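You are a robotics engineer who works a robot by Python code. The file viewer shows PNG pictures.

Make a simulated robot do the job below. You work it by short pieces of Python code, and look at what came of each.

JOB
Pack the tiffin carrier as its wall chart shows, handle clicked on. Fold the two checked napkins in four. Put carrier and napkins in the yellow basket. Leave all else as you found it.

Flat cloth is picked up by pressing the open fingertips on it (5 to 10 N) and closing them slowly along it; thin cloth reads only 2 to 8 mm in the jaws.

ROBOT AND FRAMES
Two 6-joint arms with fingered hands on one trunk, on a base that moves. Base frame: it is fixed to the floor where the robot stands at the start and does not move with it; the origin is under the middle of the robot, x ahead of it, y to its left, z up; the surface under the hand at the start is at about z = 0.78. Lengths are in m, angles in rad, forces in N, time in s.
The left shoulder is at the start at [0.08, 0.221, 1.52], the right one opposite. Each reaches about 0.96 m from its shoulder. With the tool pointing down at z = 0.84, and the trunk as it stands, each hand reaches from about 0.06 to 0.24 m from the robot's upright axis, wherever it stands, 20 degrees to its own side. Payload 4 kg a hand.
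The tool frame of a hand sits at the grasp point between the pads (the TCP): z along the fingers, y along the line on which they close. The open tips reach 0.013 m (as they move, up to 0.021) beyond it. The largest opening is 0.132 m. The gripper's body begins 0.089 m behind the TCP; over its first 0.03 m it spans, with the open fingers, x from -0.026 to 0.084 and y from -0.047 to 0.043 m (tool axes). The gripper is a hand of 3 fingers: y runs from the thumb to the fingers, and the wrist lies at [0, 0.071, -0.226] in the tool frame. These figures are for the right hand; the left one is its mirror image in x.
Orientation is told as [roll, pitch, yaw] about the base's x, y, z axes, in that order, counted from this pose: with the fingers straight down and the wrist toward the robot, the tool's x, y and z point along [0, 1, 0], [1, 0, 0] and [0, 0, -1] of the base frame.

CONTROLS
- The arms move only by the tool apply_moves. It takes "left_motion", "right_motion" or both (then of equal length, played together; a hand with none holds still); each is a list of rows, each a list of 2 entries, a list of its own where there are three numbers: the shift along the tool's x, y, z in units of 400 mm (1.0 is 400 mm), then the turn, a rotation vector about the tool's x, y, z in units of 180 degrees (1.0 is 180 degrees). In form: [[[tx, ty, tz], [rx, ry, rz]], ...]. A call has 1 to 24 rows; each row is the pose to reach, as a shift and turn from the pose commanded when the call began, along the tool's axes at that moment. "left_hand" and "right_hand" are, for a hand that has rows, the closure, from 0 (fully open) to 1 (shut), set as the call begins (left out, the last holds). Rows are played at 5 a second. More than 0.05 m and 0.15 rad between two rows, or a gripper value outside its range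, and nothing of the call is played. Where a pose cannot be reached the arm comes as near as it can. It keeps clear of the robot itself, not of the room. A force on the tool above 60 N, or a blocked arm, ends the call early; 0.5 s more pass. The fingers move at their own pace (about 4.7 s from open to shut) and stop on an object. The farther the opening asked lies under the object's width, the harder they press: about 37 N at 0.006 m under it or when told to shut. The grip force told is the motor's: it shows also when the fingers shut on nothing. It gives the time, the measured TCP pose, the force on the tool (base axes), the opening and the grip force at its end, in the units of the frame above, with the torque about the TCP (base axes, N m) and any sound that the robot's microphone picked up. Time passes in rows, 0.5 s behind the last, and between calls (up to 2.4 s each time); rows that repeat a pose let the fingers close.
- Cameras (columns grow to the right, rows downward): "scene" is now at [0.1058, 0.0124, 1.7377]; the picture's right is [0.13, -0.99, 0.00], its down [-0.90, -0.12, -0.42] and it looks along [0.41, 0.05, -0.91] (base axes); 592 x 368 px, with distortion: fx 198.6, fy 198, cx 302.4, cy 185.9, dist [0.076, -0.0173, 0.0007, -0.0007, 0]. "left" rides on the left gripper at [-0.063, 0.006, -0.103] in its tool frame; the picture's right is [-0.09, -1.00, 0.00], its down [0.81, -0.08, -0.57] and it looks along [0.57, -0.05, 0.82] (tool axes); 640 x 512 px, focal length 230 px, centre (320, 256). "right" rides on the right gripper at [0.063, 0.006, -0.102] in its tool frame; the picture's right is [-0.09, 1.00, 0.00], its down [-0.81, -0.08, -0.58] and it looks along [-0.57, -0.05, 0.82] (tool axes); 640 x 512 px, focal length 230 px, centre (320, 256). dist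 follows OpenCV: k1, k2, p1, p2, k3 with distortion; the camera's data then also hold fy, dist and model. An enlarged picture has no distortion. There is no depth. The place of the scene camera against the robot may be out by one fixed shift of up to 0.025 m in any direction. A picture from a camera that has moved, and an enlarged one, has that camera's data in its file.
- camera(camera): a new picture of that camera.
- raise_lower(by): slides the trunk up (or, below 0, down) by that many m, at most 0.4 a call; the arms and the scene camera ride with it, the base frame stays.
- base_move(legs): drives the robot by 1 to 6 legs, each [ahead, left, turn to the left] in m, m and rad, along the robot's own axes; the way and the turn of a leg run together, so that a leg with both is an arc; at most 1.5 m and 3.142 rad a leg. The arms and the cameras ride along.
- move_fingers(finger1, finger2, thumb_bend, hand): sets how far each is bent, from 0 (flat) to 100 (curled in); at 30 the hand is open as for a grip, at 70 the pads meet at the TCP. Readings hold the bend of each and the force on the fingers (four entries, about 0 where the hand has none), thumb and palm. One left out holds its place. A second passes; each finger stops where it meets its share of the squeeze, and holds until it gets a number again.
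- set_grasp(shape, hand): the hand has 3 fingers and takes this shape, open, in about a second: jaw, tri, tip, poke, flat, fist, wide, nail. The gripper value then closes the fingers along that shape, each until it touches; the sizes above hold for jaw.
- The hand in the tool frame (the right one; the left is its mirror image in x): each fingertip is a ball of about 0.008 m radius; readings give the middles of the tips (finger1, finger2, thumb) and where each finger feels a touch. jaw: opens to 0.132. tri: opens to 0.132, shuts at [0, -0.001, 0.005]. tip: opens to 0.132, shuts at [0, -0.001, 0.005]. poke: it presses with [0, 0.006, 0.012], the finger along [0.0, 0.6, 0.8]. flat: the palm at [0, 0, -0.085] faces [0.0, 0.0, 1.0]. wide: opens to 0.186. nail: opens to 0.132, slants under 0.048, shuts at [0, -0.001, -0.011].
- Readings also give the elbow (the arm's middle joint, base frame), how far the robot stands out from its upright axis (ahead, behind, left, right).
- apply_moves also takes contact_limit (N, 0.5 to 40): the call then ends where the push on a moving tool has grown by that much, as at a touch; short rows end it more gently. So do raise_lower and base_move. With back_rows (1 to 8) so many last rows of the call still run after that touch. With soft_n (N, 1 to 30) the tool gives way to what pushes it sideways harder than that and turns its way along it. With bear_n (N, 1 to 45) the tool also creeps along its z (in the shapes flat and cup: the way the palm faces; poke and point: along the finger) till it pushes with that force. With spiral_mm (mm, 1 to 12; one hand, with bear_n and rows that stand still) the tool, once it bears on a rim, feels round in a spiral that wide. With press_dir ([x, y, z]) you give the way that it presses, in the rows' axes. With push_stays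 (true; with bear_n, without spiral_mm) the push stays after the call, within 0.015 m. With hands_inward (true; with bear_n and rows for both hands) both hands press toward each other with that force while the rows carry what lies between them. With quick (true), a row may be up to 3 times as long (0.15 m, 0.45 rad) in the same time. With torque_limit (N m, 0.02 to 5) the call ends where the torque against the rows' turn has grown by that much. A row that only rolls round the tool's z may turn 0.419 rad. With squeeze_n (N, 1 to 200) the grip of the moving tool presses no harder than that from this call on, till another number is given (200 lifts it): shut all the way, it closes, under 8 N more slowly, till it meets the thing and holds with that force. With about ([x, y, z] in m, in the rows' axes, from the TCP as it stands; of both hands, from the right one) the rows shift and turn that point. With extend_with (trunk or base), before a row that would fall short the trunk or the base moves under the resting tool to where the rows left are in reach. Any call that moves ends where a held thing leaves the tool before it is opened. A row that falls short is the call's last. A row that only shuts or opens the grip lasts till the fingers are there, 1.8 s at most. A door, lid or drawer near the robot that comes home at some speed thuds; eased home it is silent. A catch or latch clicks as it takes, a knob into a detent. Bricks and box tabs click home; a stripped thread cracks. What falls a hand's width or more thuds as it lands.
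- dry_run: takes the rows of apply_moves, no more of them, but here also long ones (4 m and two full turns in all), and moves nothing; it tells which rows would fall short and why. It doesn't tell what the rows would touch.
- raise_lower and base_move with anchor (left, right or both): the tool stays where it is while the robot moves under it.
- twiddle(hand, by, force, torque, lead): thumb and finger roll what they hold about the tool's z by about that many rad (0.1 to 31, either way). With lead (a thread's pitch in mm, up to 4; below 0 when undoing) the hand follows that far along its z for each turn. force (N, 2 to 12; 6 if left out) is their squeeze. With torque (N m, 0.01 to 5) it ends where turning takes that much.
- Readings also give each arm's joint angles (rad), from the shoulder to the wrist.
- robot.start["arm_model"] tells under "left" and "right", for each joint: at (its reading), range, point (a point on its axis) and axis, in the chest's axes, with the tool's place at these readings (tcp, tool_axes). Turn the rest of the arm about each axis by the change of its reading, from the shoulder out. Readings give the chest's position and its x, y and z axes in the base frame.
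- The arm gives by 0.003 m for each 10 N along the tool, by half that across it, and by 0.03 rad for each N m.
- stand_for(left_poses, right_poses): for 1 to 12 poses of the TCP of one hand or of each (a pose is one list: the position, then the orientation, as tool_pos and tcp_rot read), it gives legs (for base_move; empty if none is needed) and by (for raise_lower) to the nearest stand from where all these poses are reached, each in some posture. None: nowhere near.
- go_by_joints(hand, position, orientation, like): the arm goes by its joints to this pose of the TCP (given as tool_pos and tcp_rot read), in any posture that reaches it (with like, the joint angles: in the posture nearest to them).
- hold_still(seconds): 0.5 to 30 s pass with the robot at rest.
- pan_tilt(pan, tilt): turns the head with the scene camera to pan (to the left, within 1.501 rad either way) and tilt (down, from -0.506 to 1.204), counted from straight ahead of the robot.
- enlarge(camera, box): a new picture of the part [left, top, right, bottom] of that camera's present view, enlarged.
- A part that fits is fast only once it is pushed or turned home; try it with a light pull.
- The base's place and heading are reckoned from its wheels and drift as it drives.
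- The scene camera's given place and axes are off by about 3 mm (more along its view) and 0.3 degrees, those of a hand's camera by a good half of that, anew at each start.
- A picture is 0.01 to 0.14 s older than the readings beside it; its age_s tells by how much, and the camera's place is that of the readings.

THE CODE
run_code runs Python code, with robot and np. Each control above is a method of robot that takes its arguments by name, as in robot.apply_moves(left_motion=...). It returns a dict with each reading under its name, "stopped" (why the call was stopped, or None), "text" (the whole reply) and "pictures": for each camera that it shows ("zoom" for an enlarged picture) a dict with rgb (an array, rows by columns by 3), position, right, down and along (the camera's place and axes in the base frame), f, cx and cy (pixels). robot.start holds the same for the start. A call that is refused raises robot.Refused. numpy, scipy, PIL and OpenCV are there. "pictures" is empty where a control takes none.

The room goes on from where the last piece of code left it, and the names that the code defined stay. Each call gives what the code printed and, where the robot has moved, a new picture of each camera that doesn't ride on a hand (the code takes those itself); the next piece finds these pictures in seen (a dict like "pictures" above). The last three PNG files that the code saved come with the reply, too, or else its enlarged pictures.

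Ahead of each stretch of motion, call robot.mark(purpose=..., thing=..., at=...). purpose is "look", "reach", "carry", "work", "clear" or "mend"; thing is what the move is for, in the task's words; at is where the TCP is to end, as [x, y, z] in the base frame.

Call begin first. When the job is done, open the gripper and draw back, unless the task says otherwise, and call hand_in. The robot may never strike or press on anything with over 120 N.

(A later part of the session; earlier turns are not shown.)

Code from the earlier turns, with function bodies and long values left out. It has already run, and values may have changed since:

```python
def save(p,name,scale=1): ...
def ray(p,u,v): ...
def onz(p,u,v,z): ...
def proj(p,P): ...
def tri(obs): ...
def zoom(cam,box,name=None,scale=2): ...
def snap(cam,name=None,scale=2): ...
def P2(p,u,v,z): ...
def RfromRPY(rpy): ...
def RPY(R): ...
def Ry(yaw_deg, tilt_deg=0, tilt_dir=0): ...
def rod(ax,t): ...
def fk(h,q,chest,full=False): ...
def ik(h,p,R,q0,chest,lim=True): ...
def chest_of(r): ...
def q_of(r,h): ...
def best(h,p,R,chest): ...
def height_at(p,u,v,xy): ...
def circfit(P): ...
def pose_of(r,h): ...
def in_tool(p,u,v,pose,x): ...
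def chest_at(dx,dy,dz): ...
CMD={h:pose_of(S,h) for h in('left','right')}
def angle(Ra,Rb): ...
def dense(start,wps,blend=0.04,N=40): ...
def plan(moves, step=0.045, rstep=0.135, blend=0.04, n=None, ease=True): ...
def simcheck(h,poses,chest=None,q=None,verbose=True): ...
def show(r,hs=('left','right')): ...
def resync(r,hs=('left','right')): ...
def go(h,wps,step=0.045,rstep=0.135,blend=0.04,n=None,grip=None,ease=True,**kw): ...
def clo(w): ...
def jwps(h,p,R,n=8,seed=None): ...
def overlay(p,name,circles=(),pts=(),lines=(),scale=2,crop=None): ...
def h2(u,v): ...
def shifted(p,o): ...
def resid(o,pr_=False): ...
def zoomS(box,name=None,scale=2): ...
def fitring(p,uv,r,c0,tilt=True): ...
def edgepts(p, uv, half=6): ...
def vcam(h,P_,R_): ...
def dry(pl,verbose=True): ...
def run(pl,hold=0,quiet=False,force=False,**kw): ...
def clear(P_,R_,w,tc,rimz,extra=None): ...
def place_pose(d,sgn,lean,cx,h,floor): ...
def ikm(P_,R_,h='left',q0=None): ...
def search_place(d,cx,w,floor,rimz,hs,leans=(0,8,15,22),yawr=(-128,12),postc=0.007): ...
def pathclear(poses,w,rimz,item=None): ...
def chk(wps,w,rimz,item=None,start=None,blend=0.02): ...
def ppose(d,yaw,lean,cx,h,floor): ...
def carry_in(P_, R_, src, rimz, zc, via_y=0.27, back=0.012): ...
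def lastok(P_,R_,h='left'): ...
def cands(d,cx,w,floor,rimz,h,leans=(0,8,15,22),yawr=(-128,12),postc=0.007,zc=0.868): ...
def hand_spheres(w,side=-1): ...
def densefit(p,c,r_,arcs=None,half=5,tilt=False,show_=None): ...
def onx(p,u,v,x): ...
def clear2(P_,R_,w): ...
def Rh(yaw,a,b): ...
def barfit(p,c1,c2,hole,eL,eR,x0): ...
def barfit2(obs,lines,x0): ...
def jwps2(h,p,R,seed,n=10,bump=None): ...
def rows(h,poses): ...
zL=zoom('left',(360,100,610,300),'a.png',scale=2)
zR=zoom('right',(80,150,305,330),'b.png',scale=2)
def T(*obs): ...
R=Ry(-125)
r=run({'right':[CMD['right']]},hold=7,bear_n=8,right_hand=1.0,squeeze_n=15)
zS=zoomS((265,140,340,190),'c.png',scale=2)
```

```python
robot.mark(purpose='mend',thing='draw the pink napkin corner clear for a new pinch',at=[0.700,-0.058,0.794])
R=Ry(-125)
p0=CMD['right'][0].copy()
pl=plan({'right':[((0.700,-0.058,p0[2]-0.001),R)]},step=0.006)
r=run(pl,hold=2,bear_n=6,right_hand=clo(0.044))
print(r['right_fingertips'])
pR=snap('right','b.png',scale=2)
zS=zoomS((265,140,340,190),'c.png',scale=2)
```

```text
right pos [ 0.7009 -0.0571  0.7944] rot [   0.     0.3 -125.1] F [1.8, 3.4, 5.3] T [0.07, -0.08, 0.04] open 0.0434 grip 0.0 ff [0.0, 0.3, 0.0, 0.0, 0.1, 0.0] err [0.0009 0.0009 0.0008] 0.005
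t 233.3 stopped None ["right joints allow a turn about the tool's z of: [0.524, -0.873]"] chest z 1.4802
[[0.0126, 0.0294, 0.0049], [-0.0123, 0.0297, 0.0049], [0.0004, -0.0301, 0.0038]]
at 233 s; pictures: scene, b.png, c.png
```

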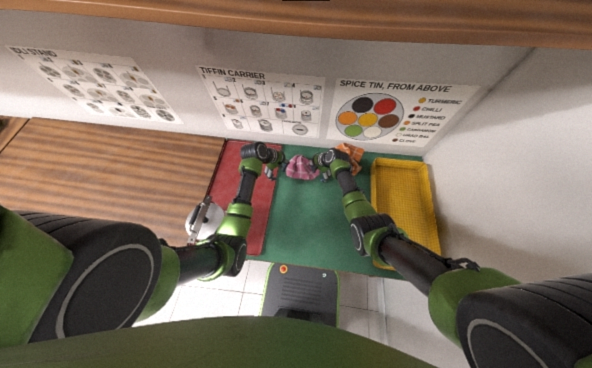

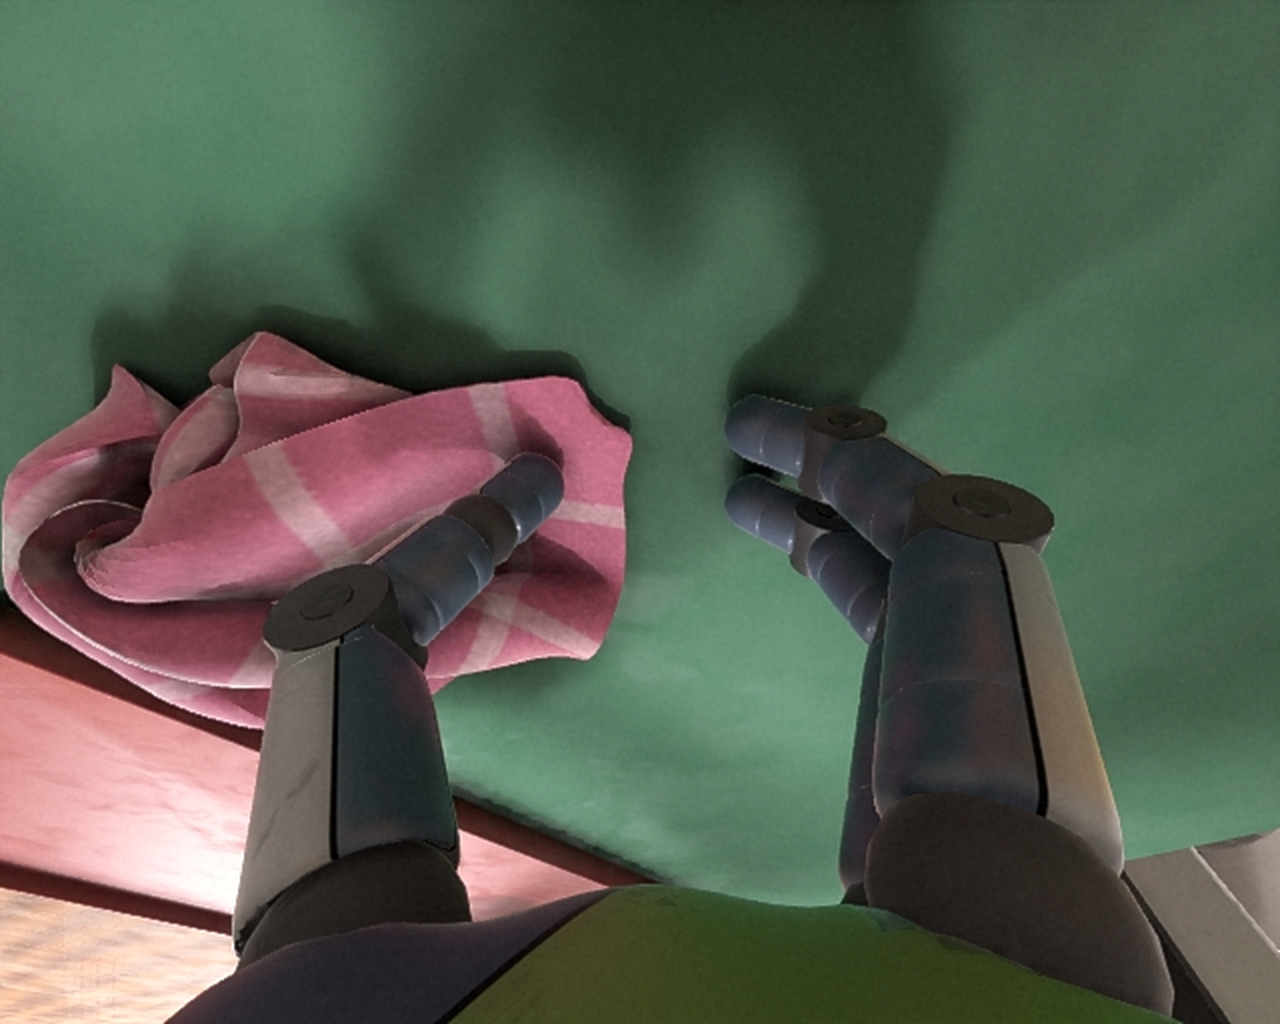

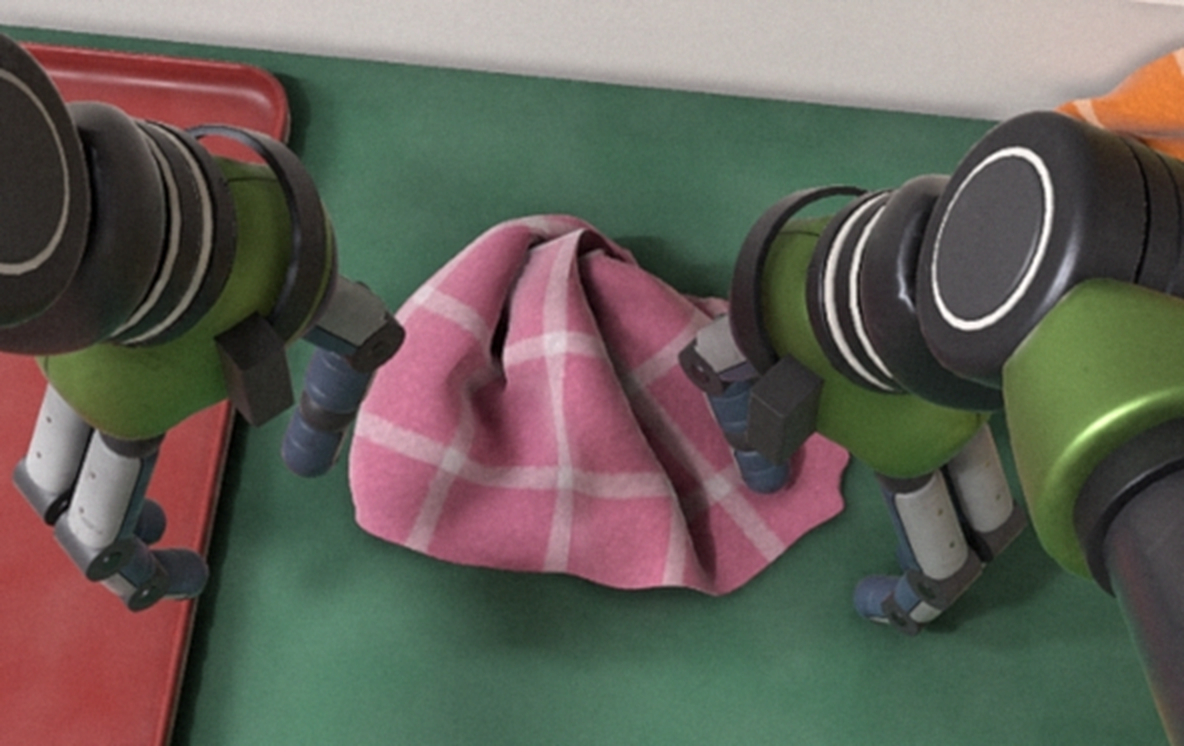

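```python
zR=zoom('right',(200,165,330,270),'a.png',scale=2)
zR2=zoom('right',(0,150,200,310),'b.png',scale=2)
zL=zoom('left',(360,100,640,324),'c.png',scale=2)
```

```text
at 233 s; pictures: a.png, b.png, c.png
```

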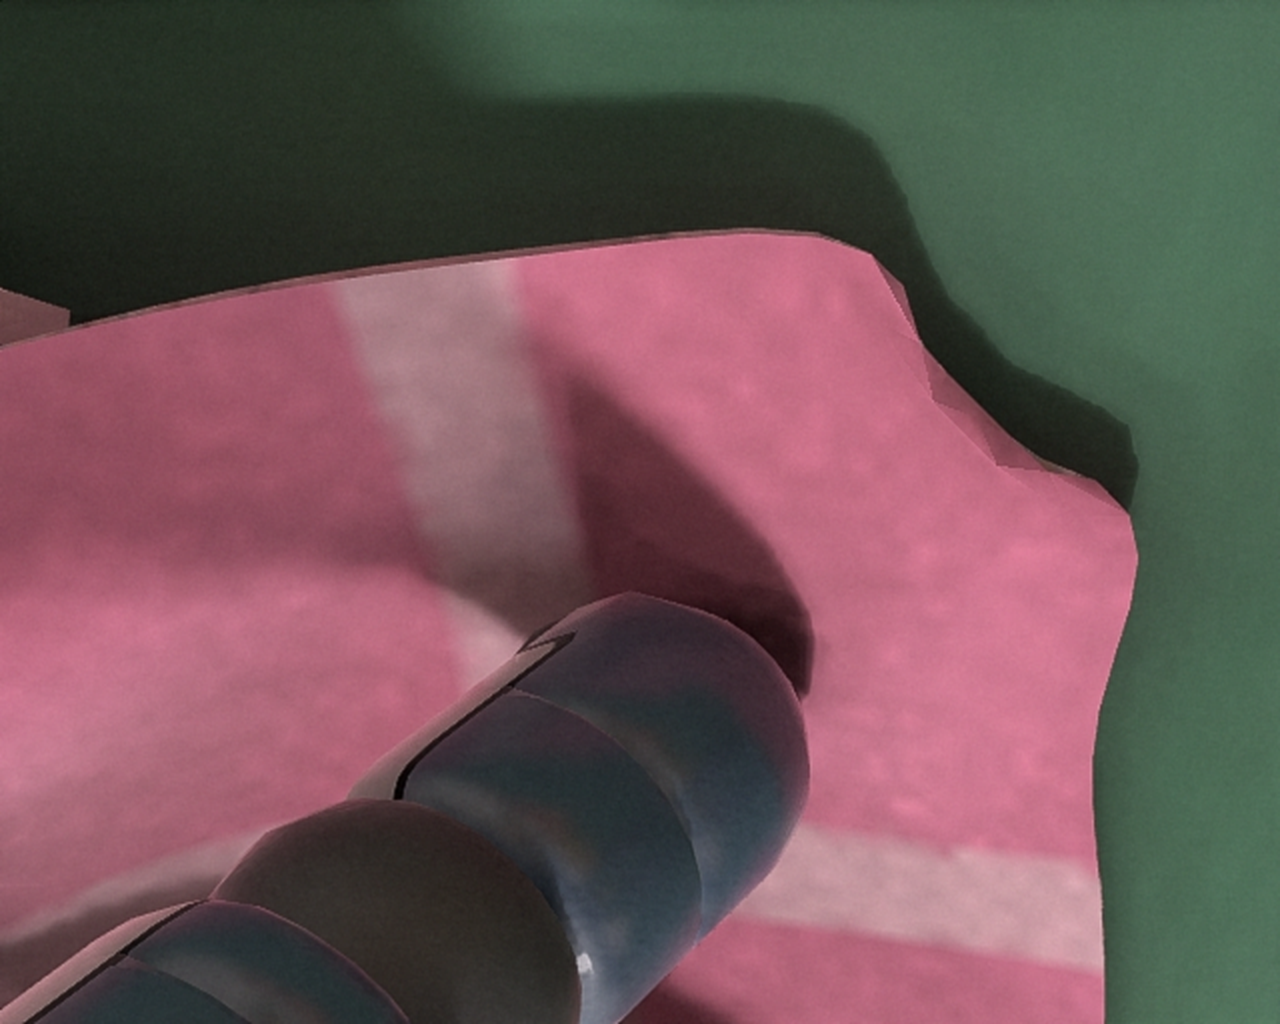

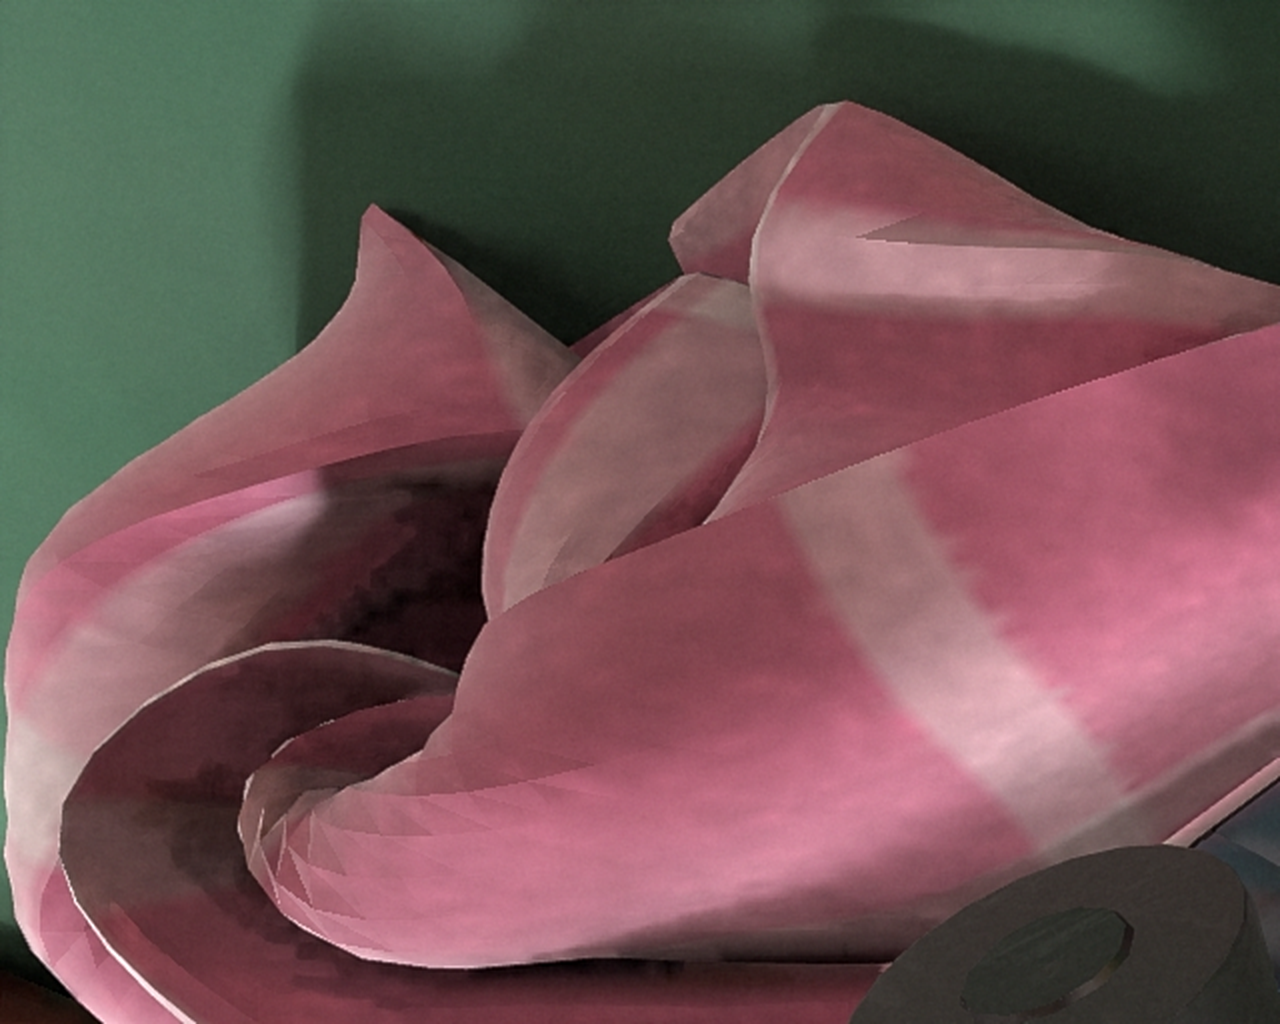

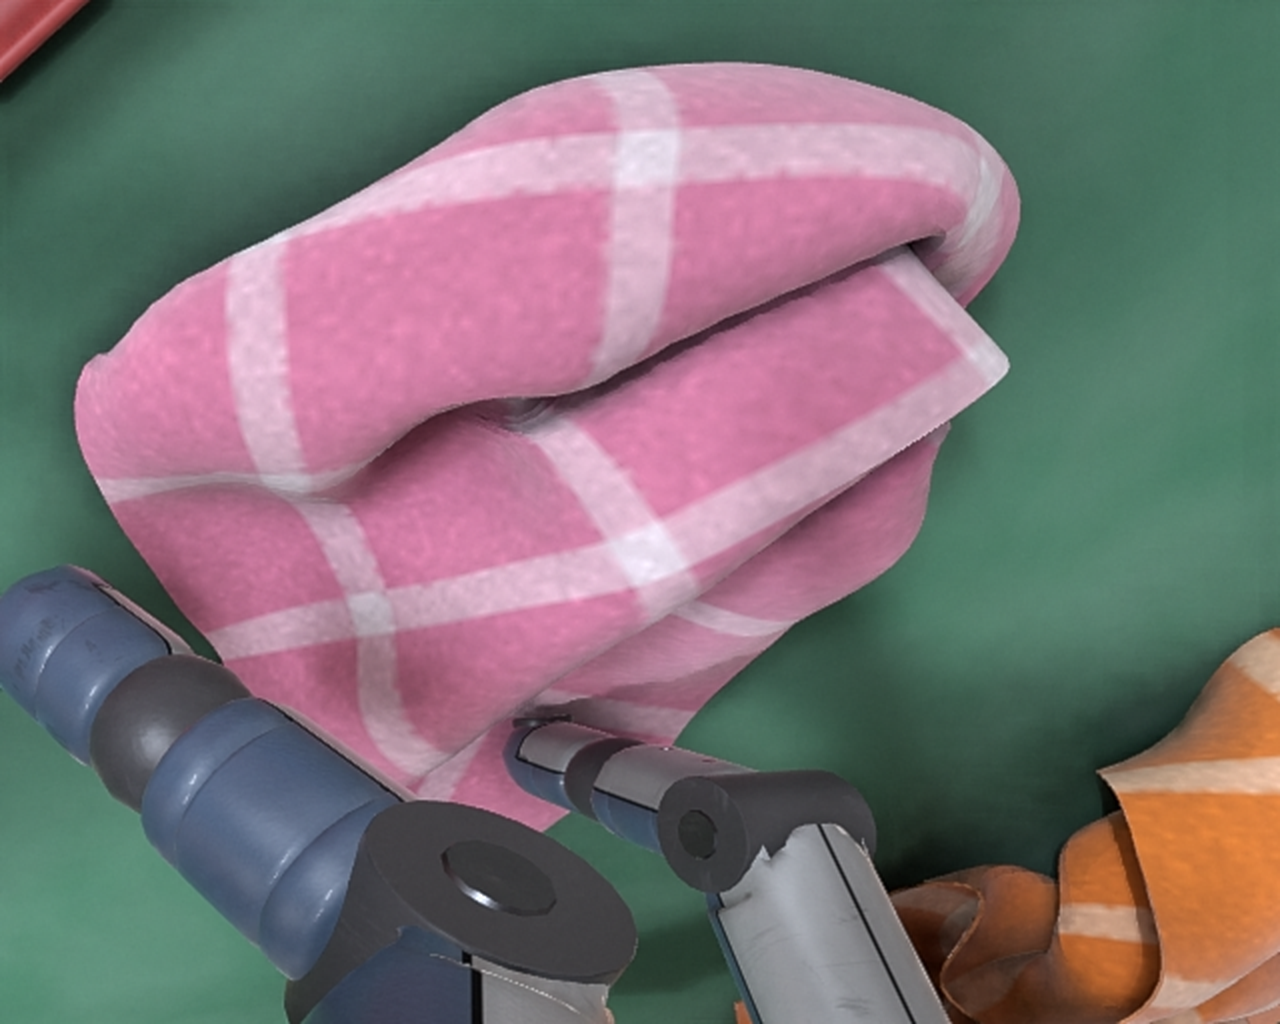

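```python
robot.mark(purpose='mend',thing='pinch the pink napkin corner again',at=[0.701,-0.057,0.794])
p0=CMD['right'][0].copy()
R=Ry(-125,1.8,-125)
r=run({'right':[(p0+[0,0,-0.001],R)]},hold=3,bear_n=8)
r=run({'right':[(CMD['right'][0],Ry(-125,2.5,-125))]},hold=3,bear_n=8,right_hand=clo(0.018))
print(r['right_fingertips'])
zR=zoom('right',(230,165,420,317),'b.png',scale=2)
zS=zoomS((265,140,340,190),'c.png',scale=2)
```

```text
right pos [ 0.7013 -0.0566  0.7951] rot [   0.1   -1.2 -125.1] F [0.4, 2.5, 9.7] T [0.24, -0.23, 0.04] open 0.0429 grip 0.0 ff [0.1, 0.1, 0.0, 0.1, 0.1, 0.0] err [0.0004 0.0005 0.0017] 0.011
t 234.7 stopped None ["right joints allow a turn about the tool's z of: [0.349, -0.873]"] chest z 1.4803
right pos [ 0.699  -0.0586  0.7915] rot [   0.    -3.5 -125.1] F [-0.2, 0.4, 0.3] T [-0.05, -0.02, 0.03] open 0.0156 grip 8.8 ff [0.0, 0.0, 0.0, 0.0, 0.0, 0.0] err [-0.0023 -0.002  -0.0036] 0.017
t 236.1 stopped None ["right joints allow a turn about the tool's z of: [0.349, -0.873]"] chest z 1.4801
[[0.0122, 0.0073, 0.0006], [-0.0126, 0.0071, 0.001], [-0.0005, -0.008, -0.0011]]
at 237 s; pictures: scene, b.png, c.png
```

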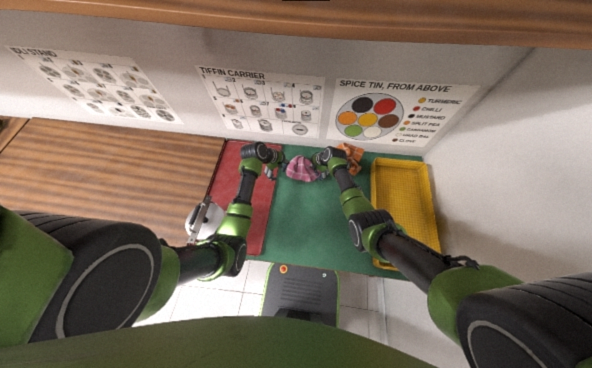

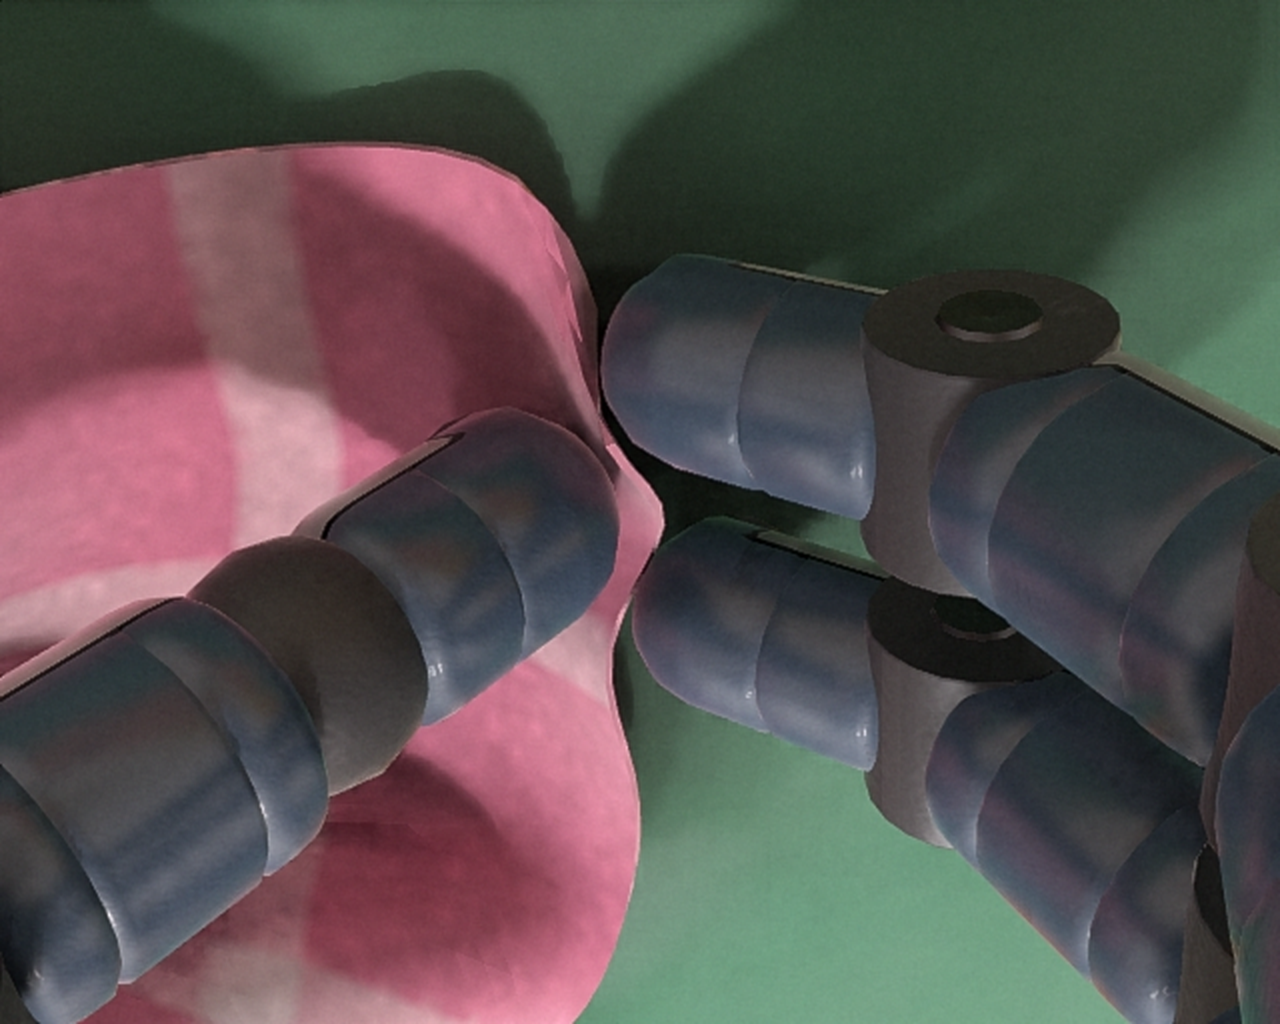

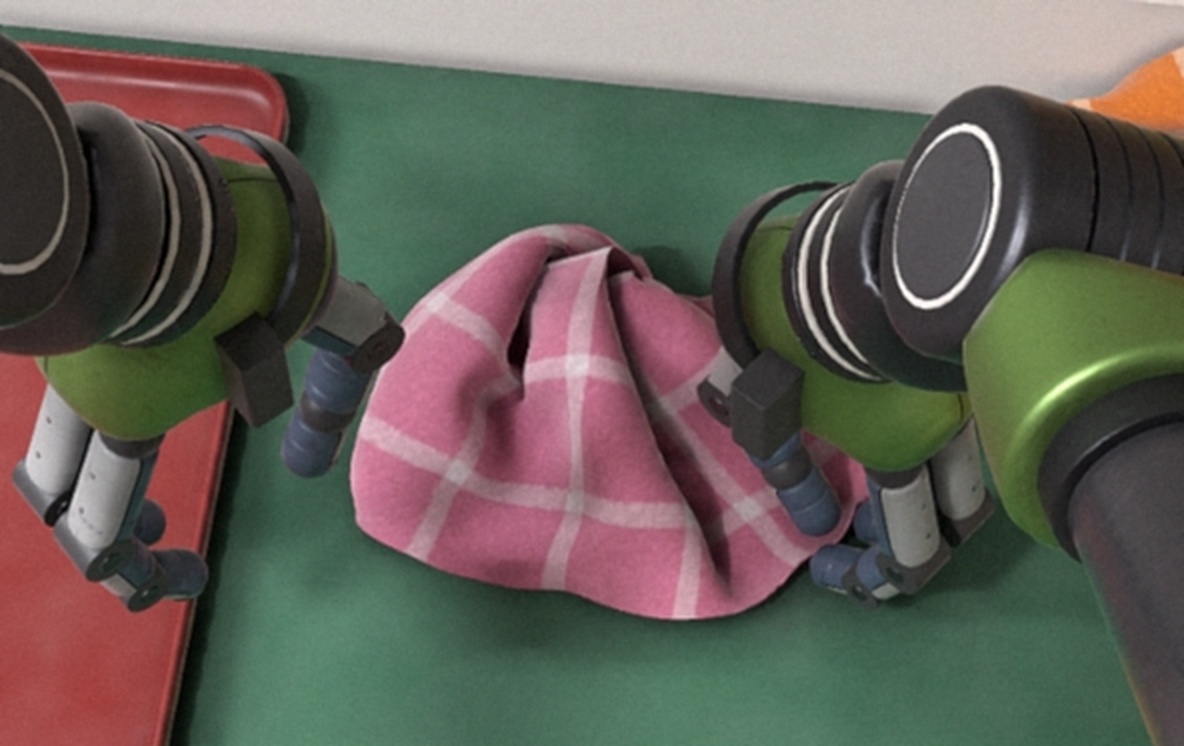

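```python
robot.mark(purpose='work',thing='spread the pink napkin by its right corner',at=[0.685,-0.085,0.815])
r=run({'right':[CMD['right']]},hold=2,right_hand=1.0,squeeze_n=20)
print(r['right_fingertips'])
r=go('right',[((0.696,-0.063,0.806),None),((0.685,-0.085,0.815),Ry(-130))],step=0.012,blend=0.01)
print(r['right_fingertips'],r.get('right_touch'))
zR=zoom('right',(180,130,420,322),'b.png',scale=2)
zS=zoomS((265,140,340,190),'c.png',scale=2)
```

```text
right pos [ 0.6989 -0.0584  0.7921] rot [   0.    -3.5 -125.1] F [-0.4, 0.1, 0.5] T [0.02, -0.08, 0.01] open 0.0062 grip 19.7 ff [0.0, 0.0, 0.0, 0.0, 0.0, 0.0] err [-0.0001  0.0002  0.0006] 0.000
t 237.5 stopped None ["right joints allow a turn about the tool's z of: [0.349, -0.873]"] chest z 1.4802
[[0.0114, 0.0035, 0.0033], [-0.0118, 0.004, 0.0023], [0.0003, -0.0054, 0.0007]]
right pos [ 0.6852 -0.0851  0.8159] rot [  -0.1    0.  -129.8] F [-0.2, 0.2, 0.0] T [-0.03, -0.02, 0.01] open 0.0062 grip 20.3 ff [0.0, 0.0, 0.0, 0.0, 0.0, 0.0] err [ 0.0002 -0.0001  0.0009] 0.004
t 239.2 stopped None ["right joints allow a turn about the tool's z of: [0.349, -1.571]"] chest z 1.4802
[[0.0114, 0.0035, 0.0033], [-0.0125, 0.0037, 0.0023], [0.0003, -0.0054, 0.0007]] None
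at 239 s; pictures: scene, b.png, c.png
```

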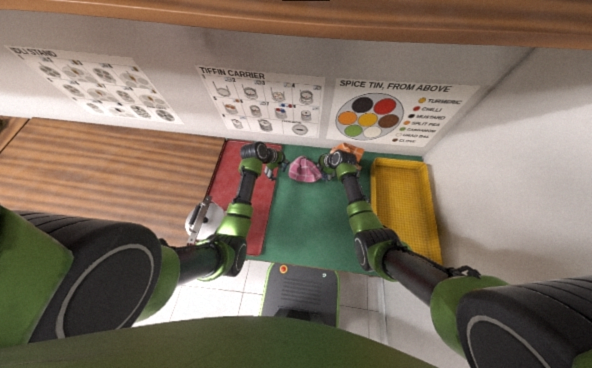

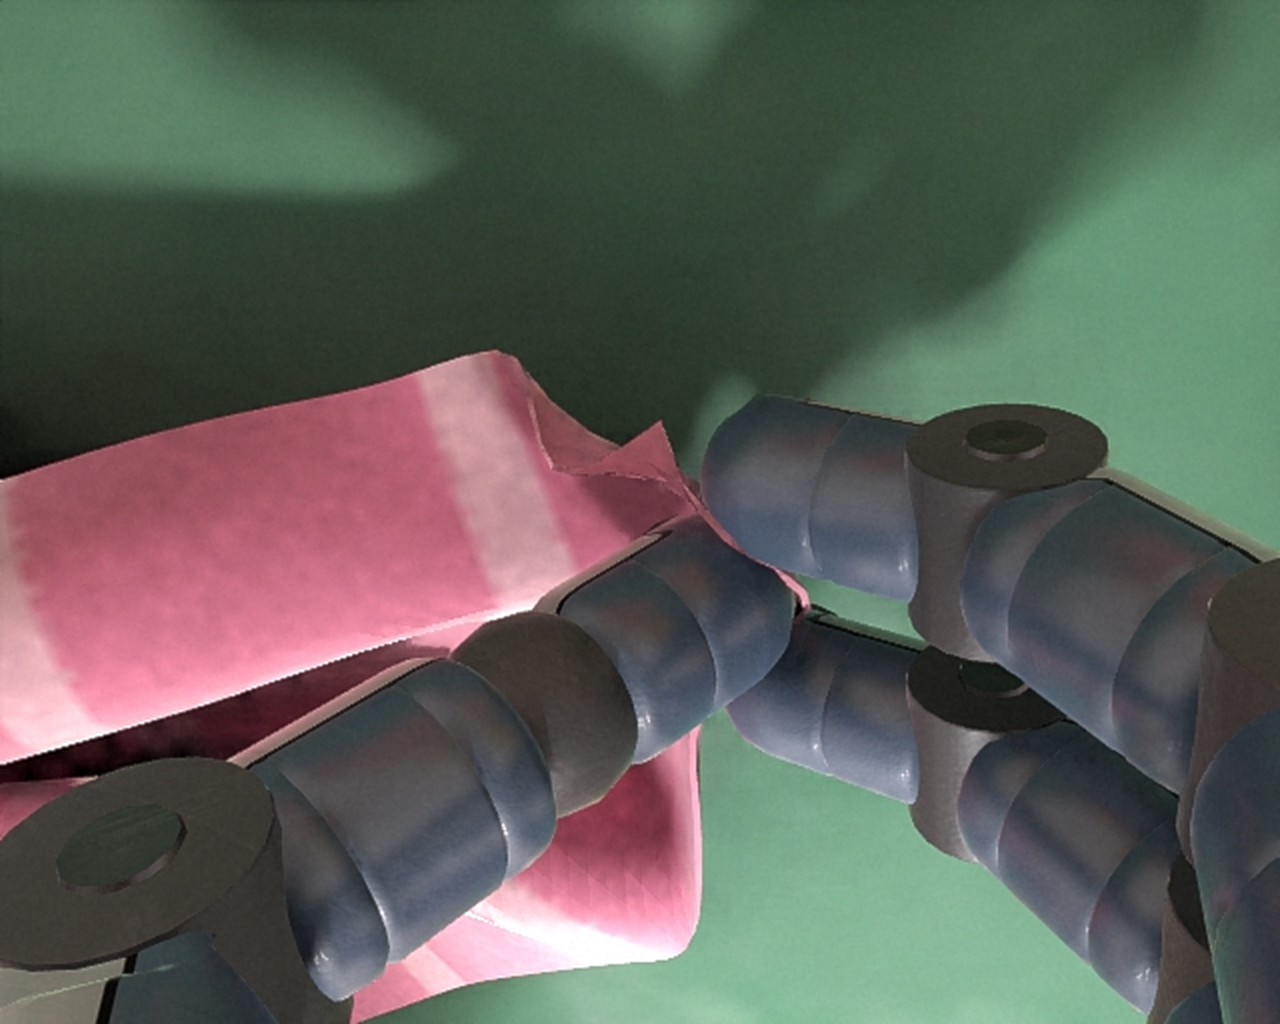

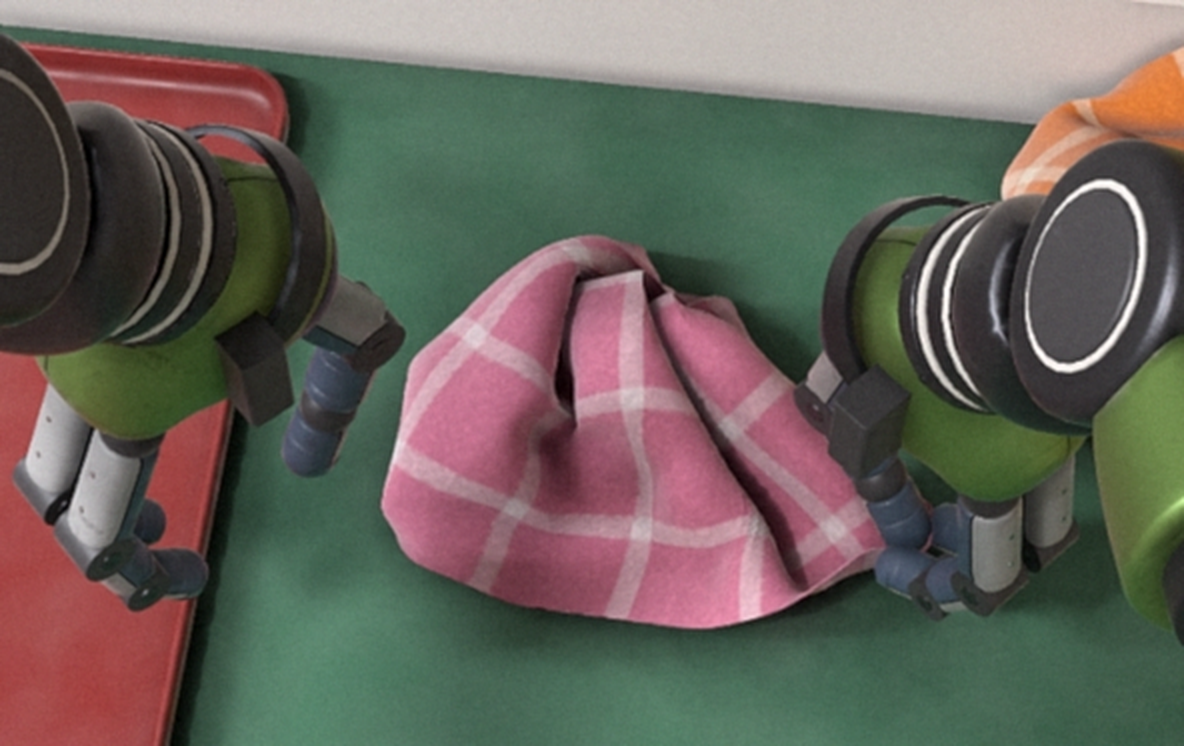

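```python
robot.mark(purpose='work',thing='spread the pink napkin by its right corner',at=[0.56,-0.19,0.90])
r=go('right',[((0.64,-0.15,0.87),Ry(-130)),((0.56,-0.19,0.90),Ry(-130))],step=0.03)
pL=snap('left','a.png',scale=2)
pR=snap('right','b.png',scale=2)
zS=zoomS((260,135,380,235),'c.png',scale=2)
```

```text
right pos [ 0.5609 -0.1909  0.9006] rot [  -0.1    0.  -129.8] F [0.1, 0.0, -0.4] T [0.03, 0.01, 0.04] open 0.0062 grip 19.8 ff [0.0, 0.0, 0.1, 0.1, 0.1, 0.1] err [ 0.0009 -0.0009  0.0006] 0.004
t 241.4 stopped None ["right joints allow a turn about the tool's z of: [0.524, -1.222]"] chest z 1.4802
at 241 s; pictures: scene, a.png, b.png, c.png
```

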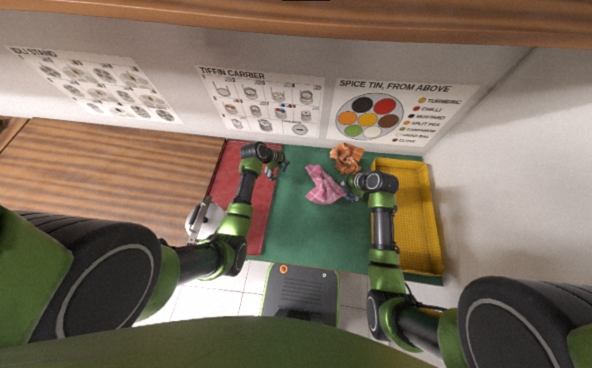

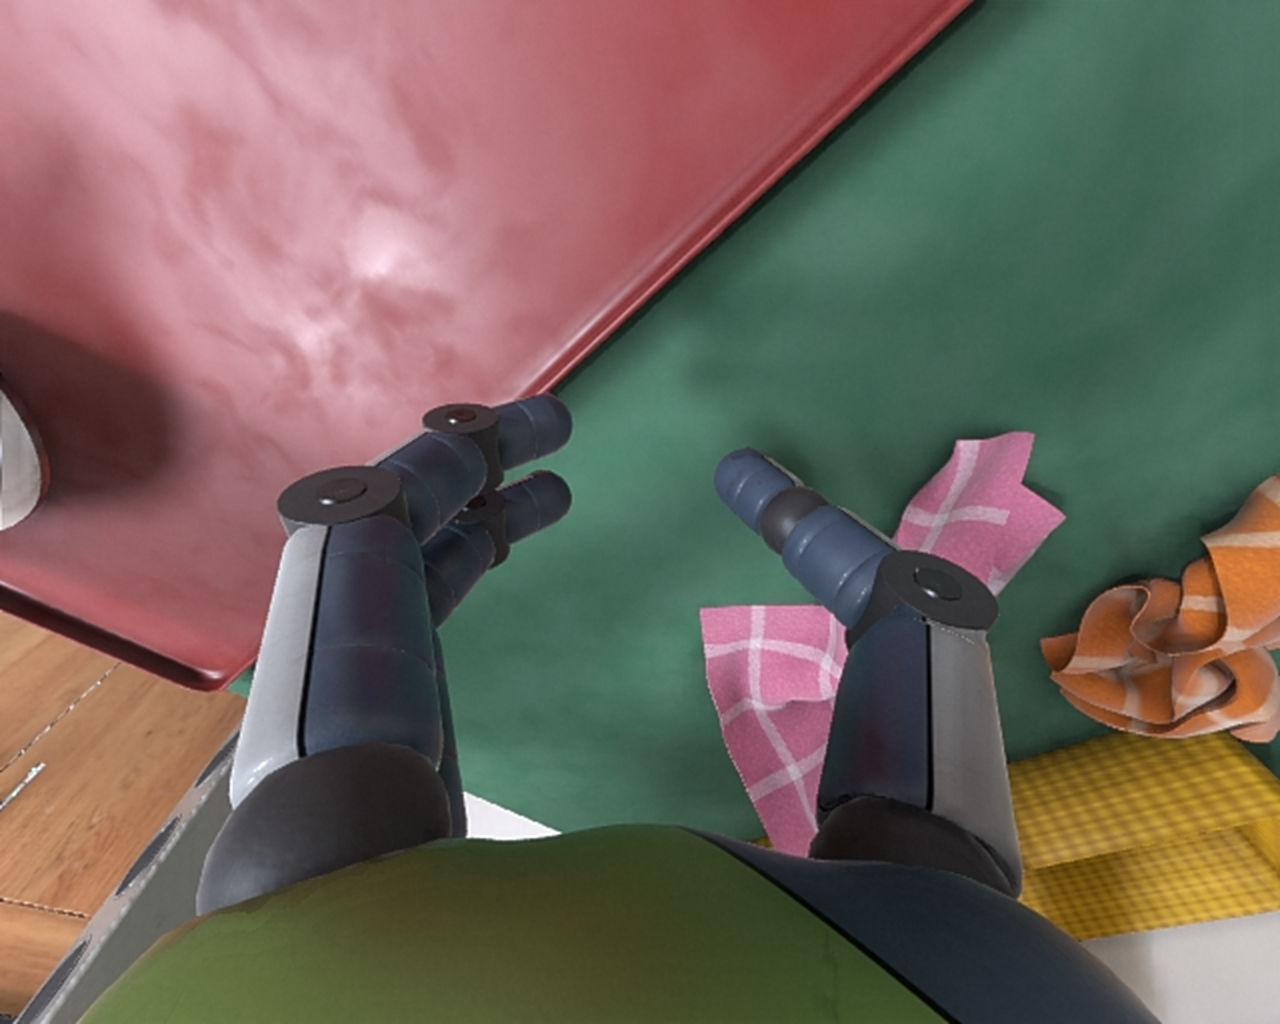

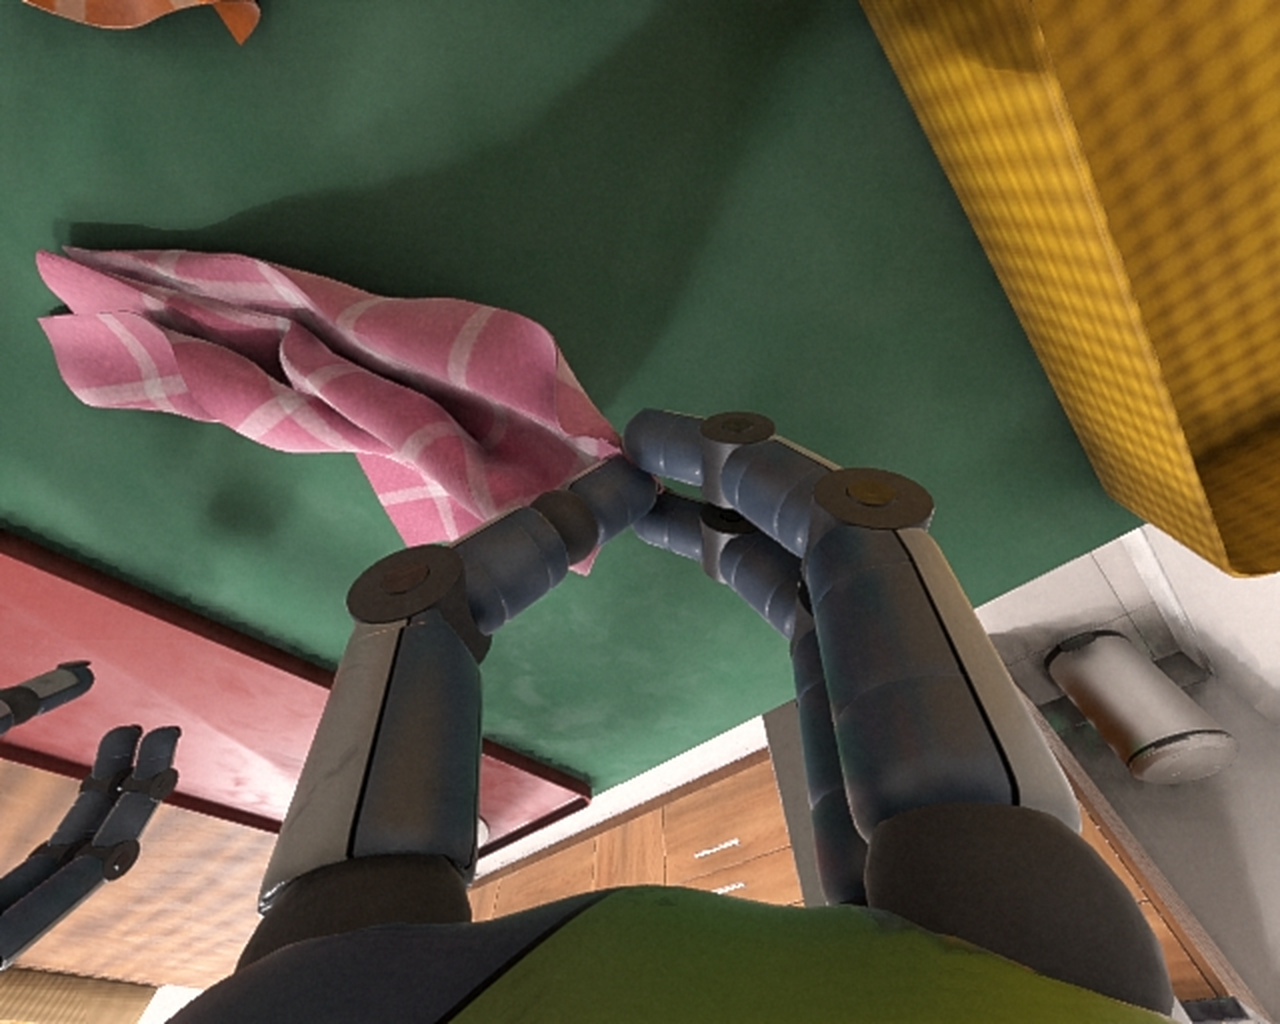

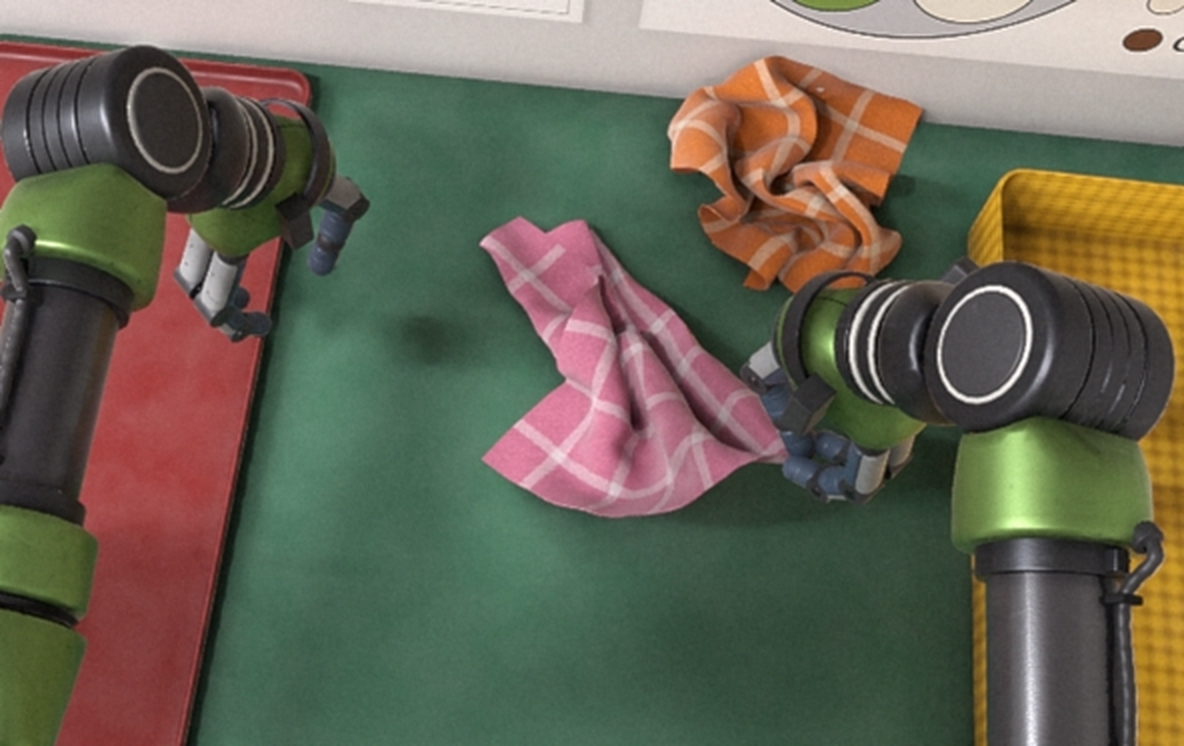

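```python
zL=zoom('left',(335,285,435,365),'a.png',scale=2)
zS2=zoomS((298,178,348,210),'c.png',scale=2)
print('corner',T((zS,482,460),(pL,700,607)))
print('cross',T((zS,558,457),(pL,757,642)))
print('fe',T((zS,524,487),(pL,706,653)))
print('se',T((zS,518,424),(pL,757,606)))
print('cross2',T((zS,617,490),(pL,753,703)))
```

```text
corner (array([ 0.5801, -0.0038,  0.7772]), [0.0001, 0.0001])
cross (array([ 0.5893, -0.0534,  0.7771]), [0.0006, 0.0006])
fe (array([ 0.5624, -0.0336,  0.7844]), [0.0004, 0.0004])
se (array([ 0.6079, -0.0241,  0.7784]), [0.0003, 0.0003])
cross2 (array([ 0.5629, -0.0914,  0.7921]), [0.0023, 0.0023])
at 241 s; pictures: a.png, c.png
```

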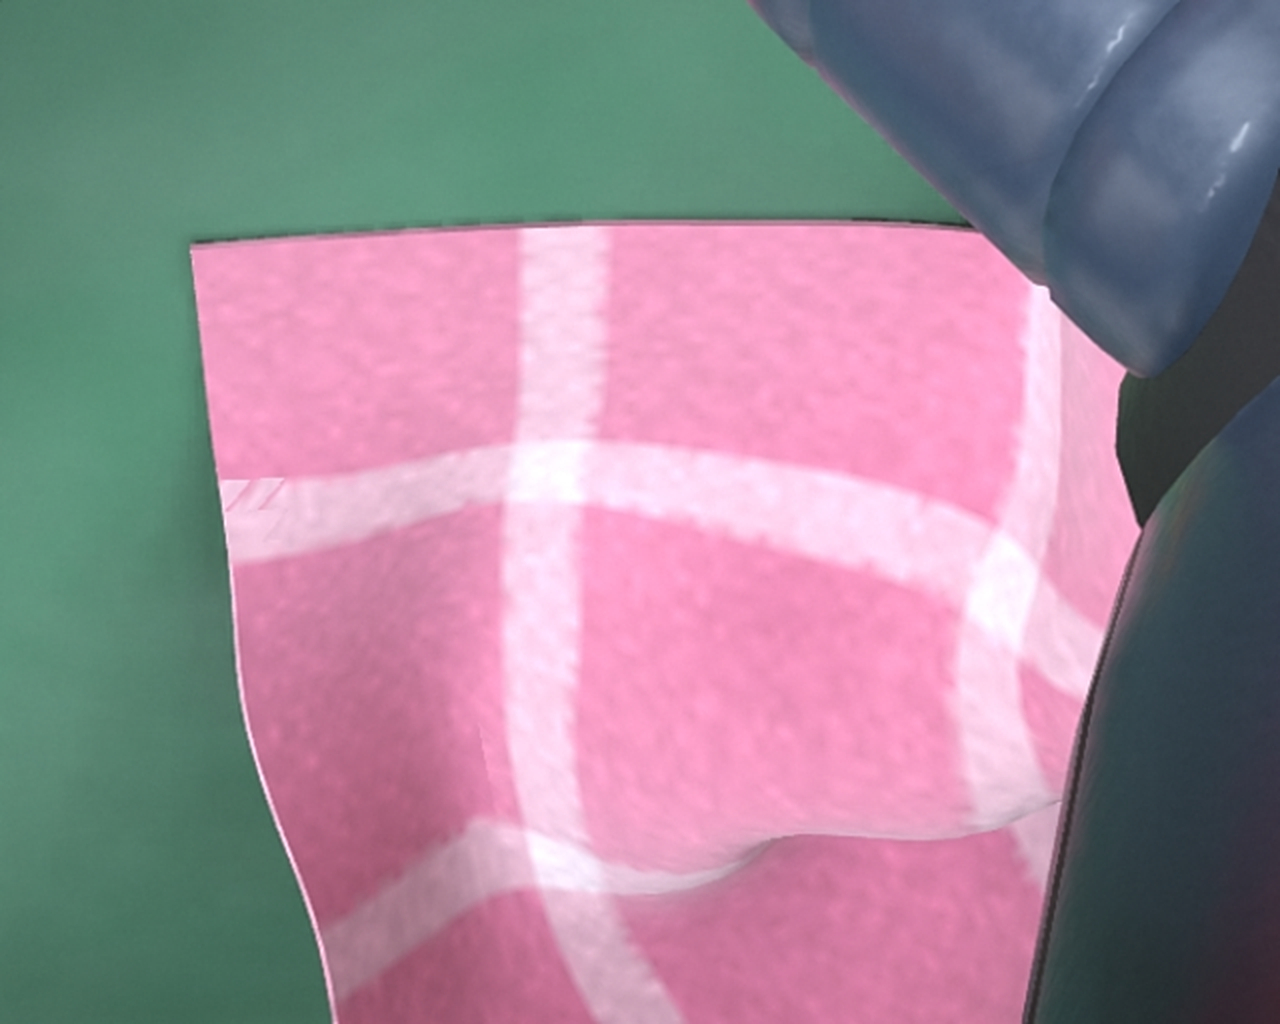

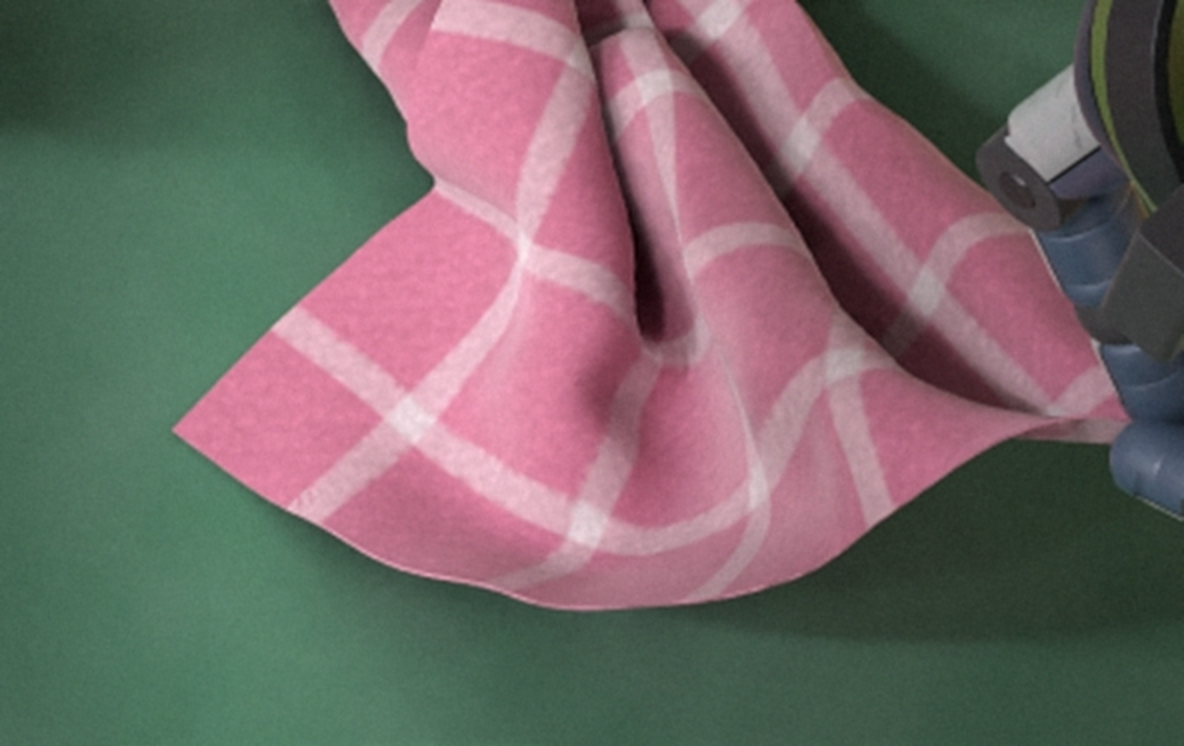

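```python
robot.mark(purpose='reach',thing='pink checked napkin, left corner',at=[0.5955,-0.042,0.794])
R=Ry(120,0.9,120)
r=go('left',[((0.597,-0.036,0.835),R),((0.5955,-0.042,0.800),R)],step=0.04,blend=0.025,grip=clo(0.036))
print(r['left_fingertips'])
zL=zoom('left',(200,150,440,342),'a.png',scale=2)
zS2=zoomS((290,170,360,215),'c.png',scale=2)
```

```text
left pos [ 0.596  -0.0427  0.8001] rot [  0.   -0.9 120.1] F [0.2, 0.7, 0.6] T [-0.08, 0.06, -0.02] open 0.0356 grip 0.1 ff [0.0, 0.0, 0.0, 0.1, 0.0, 0.0] err [ 0.0005 -0.0007  0.0001] 0.002
t 243.2 stopped None ["left joints allow a turn about the tool's z of: [3.491, -0.349]"] chest z 1.4802
[[-0.0119, 0.0262, 0.0048], [0.0125, 0.026, 0.0043], [0.0001, -0.0269, 0.0042]]
at 243 s; pictures: scene, a.png, c.png
```

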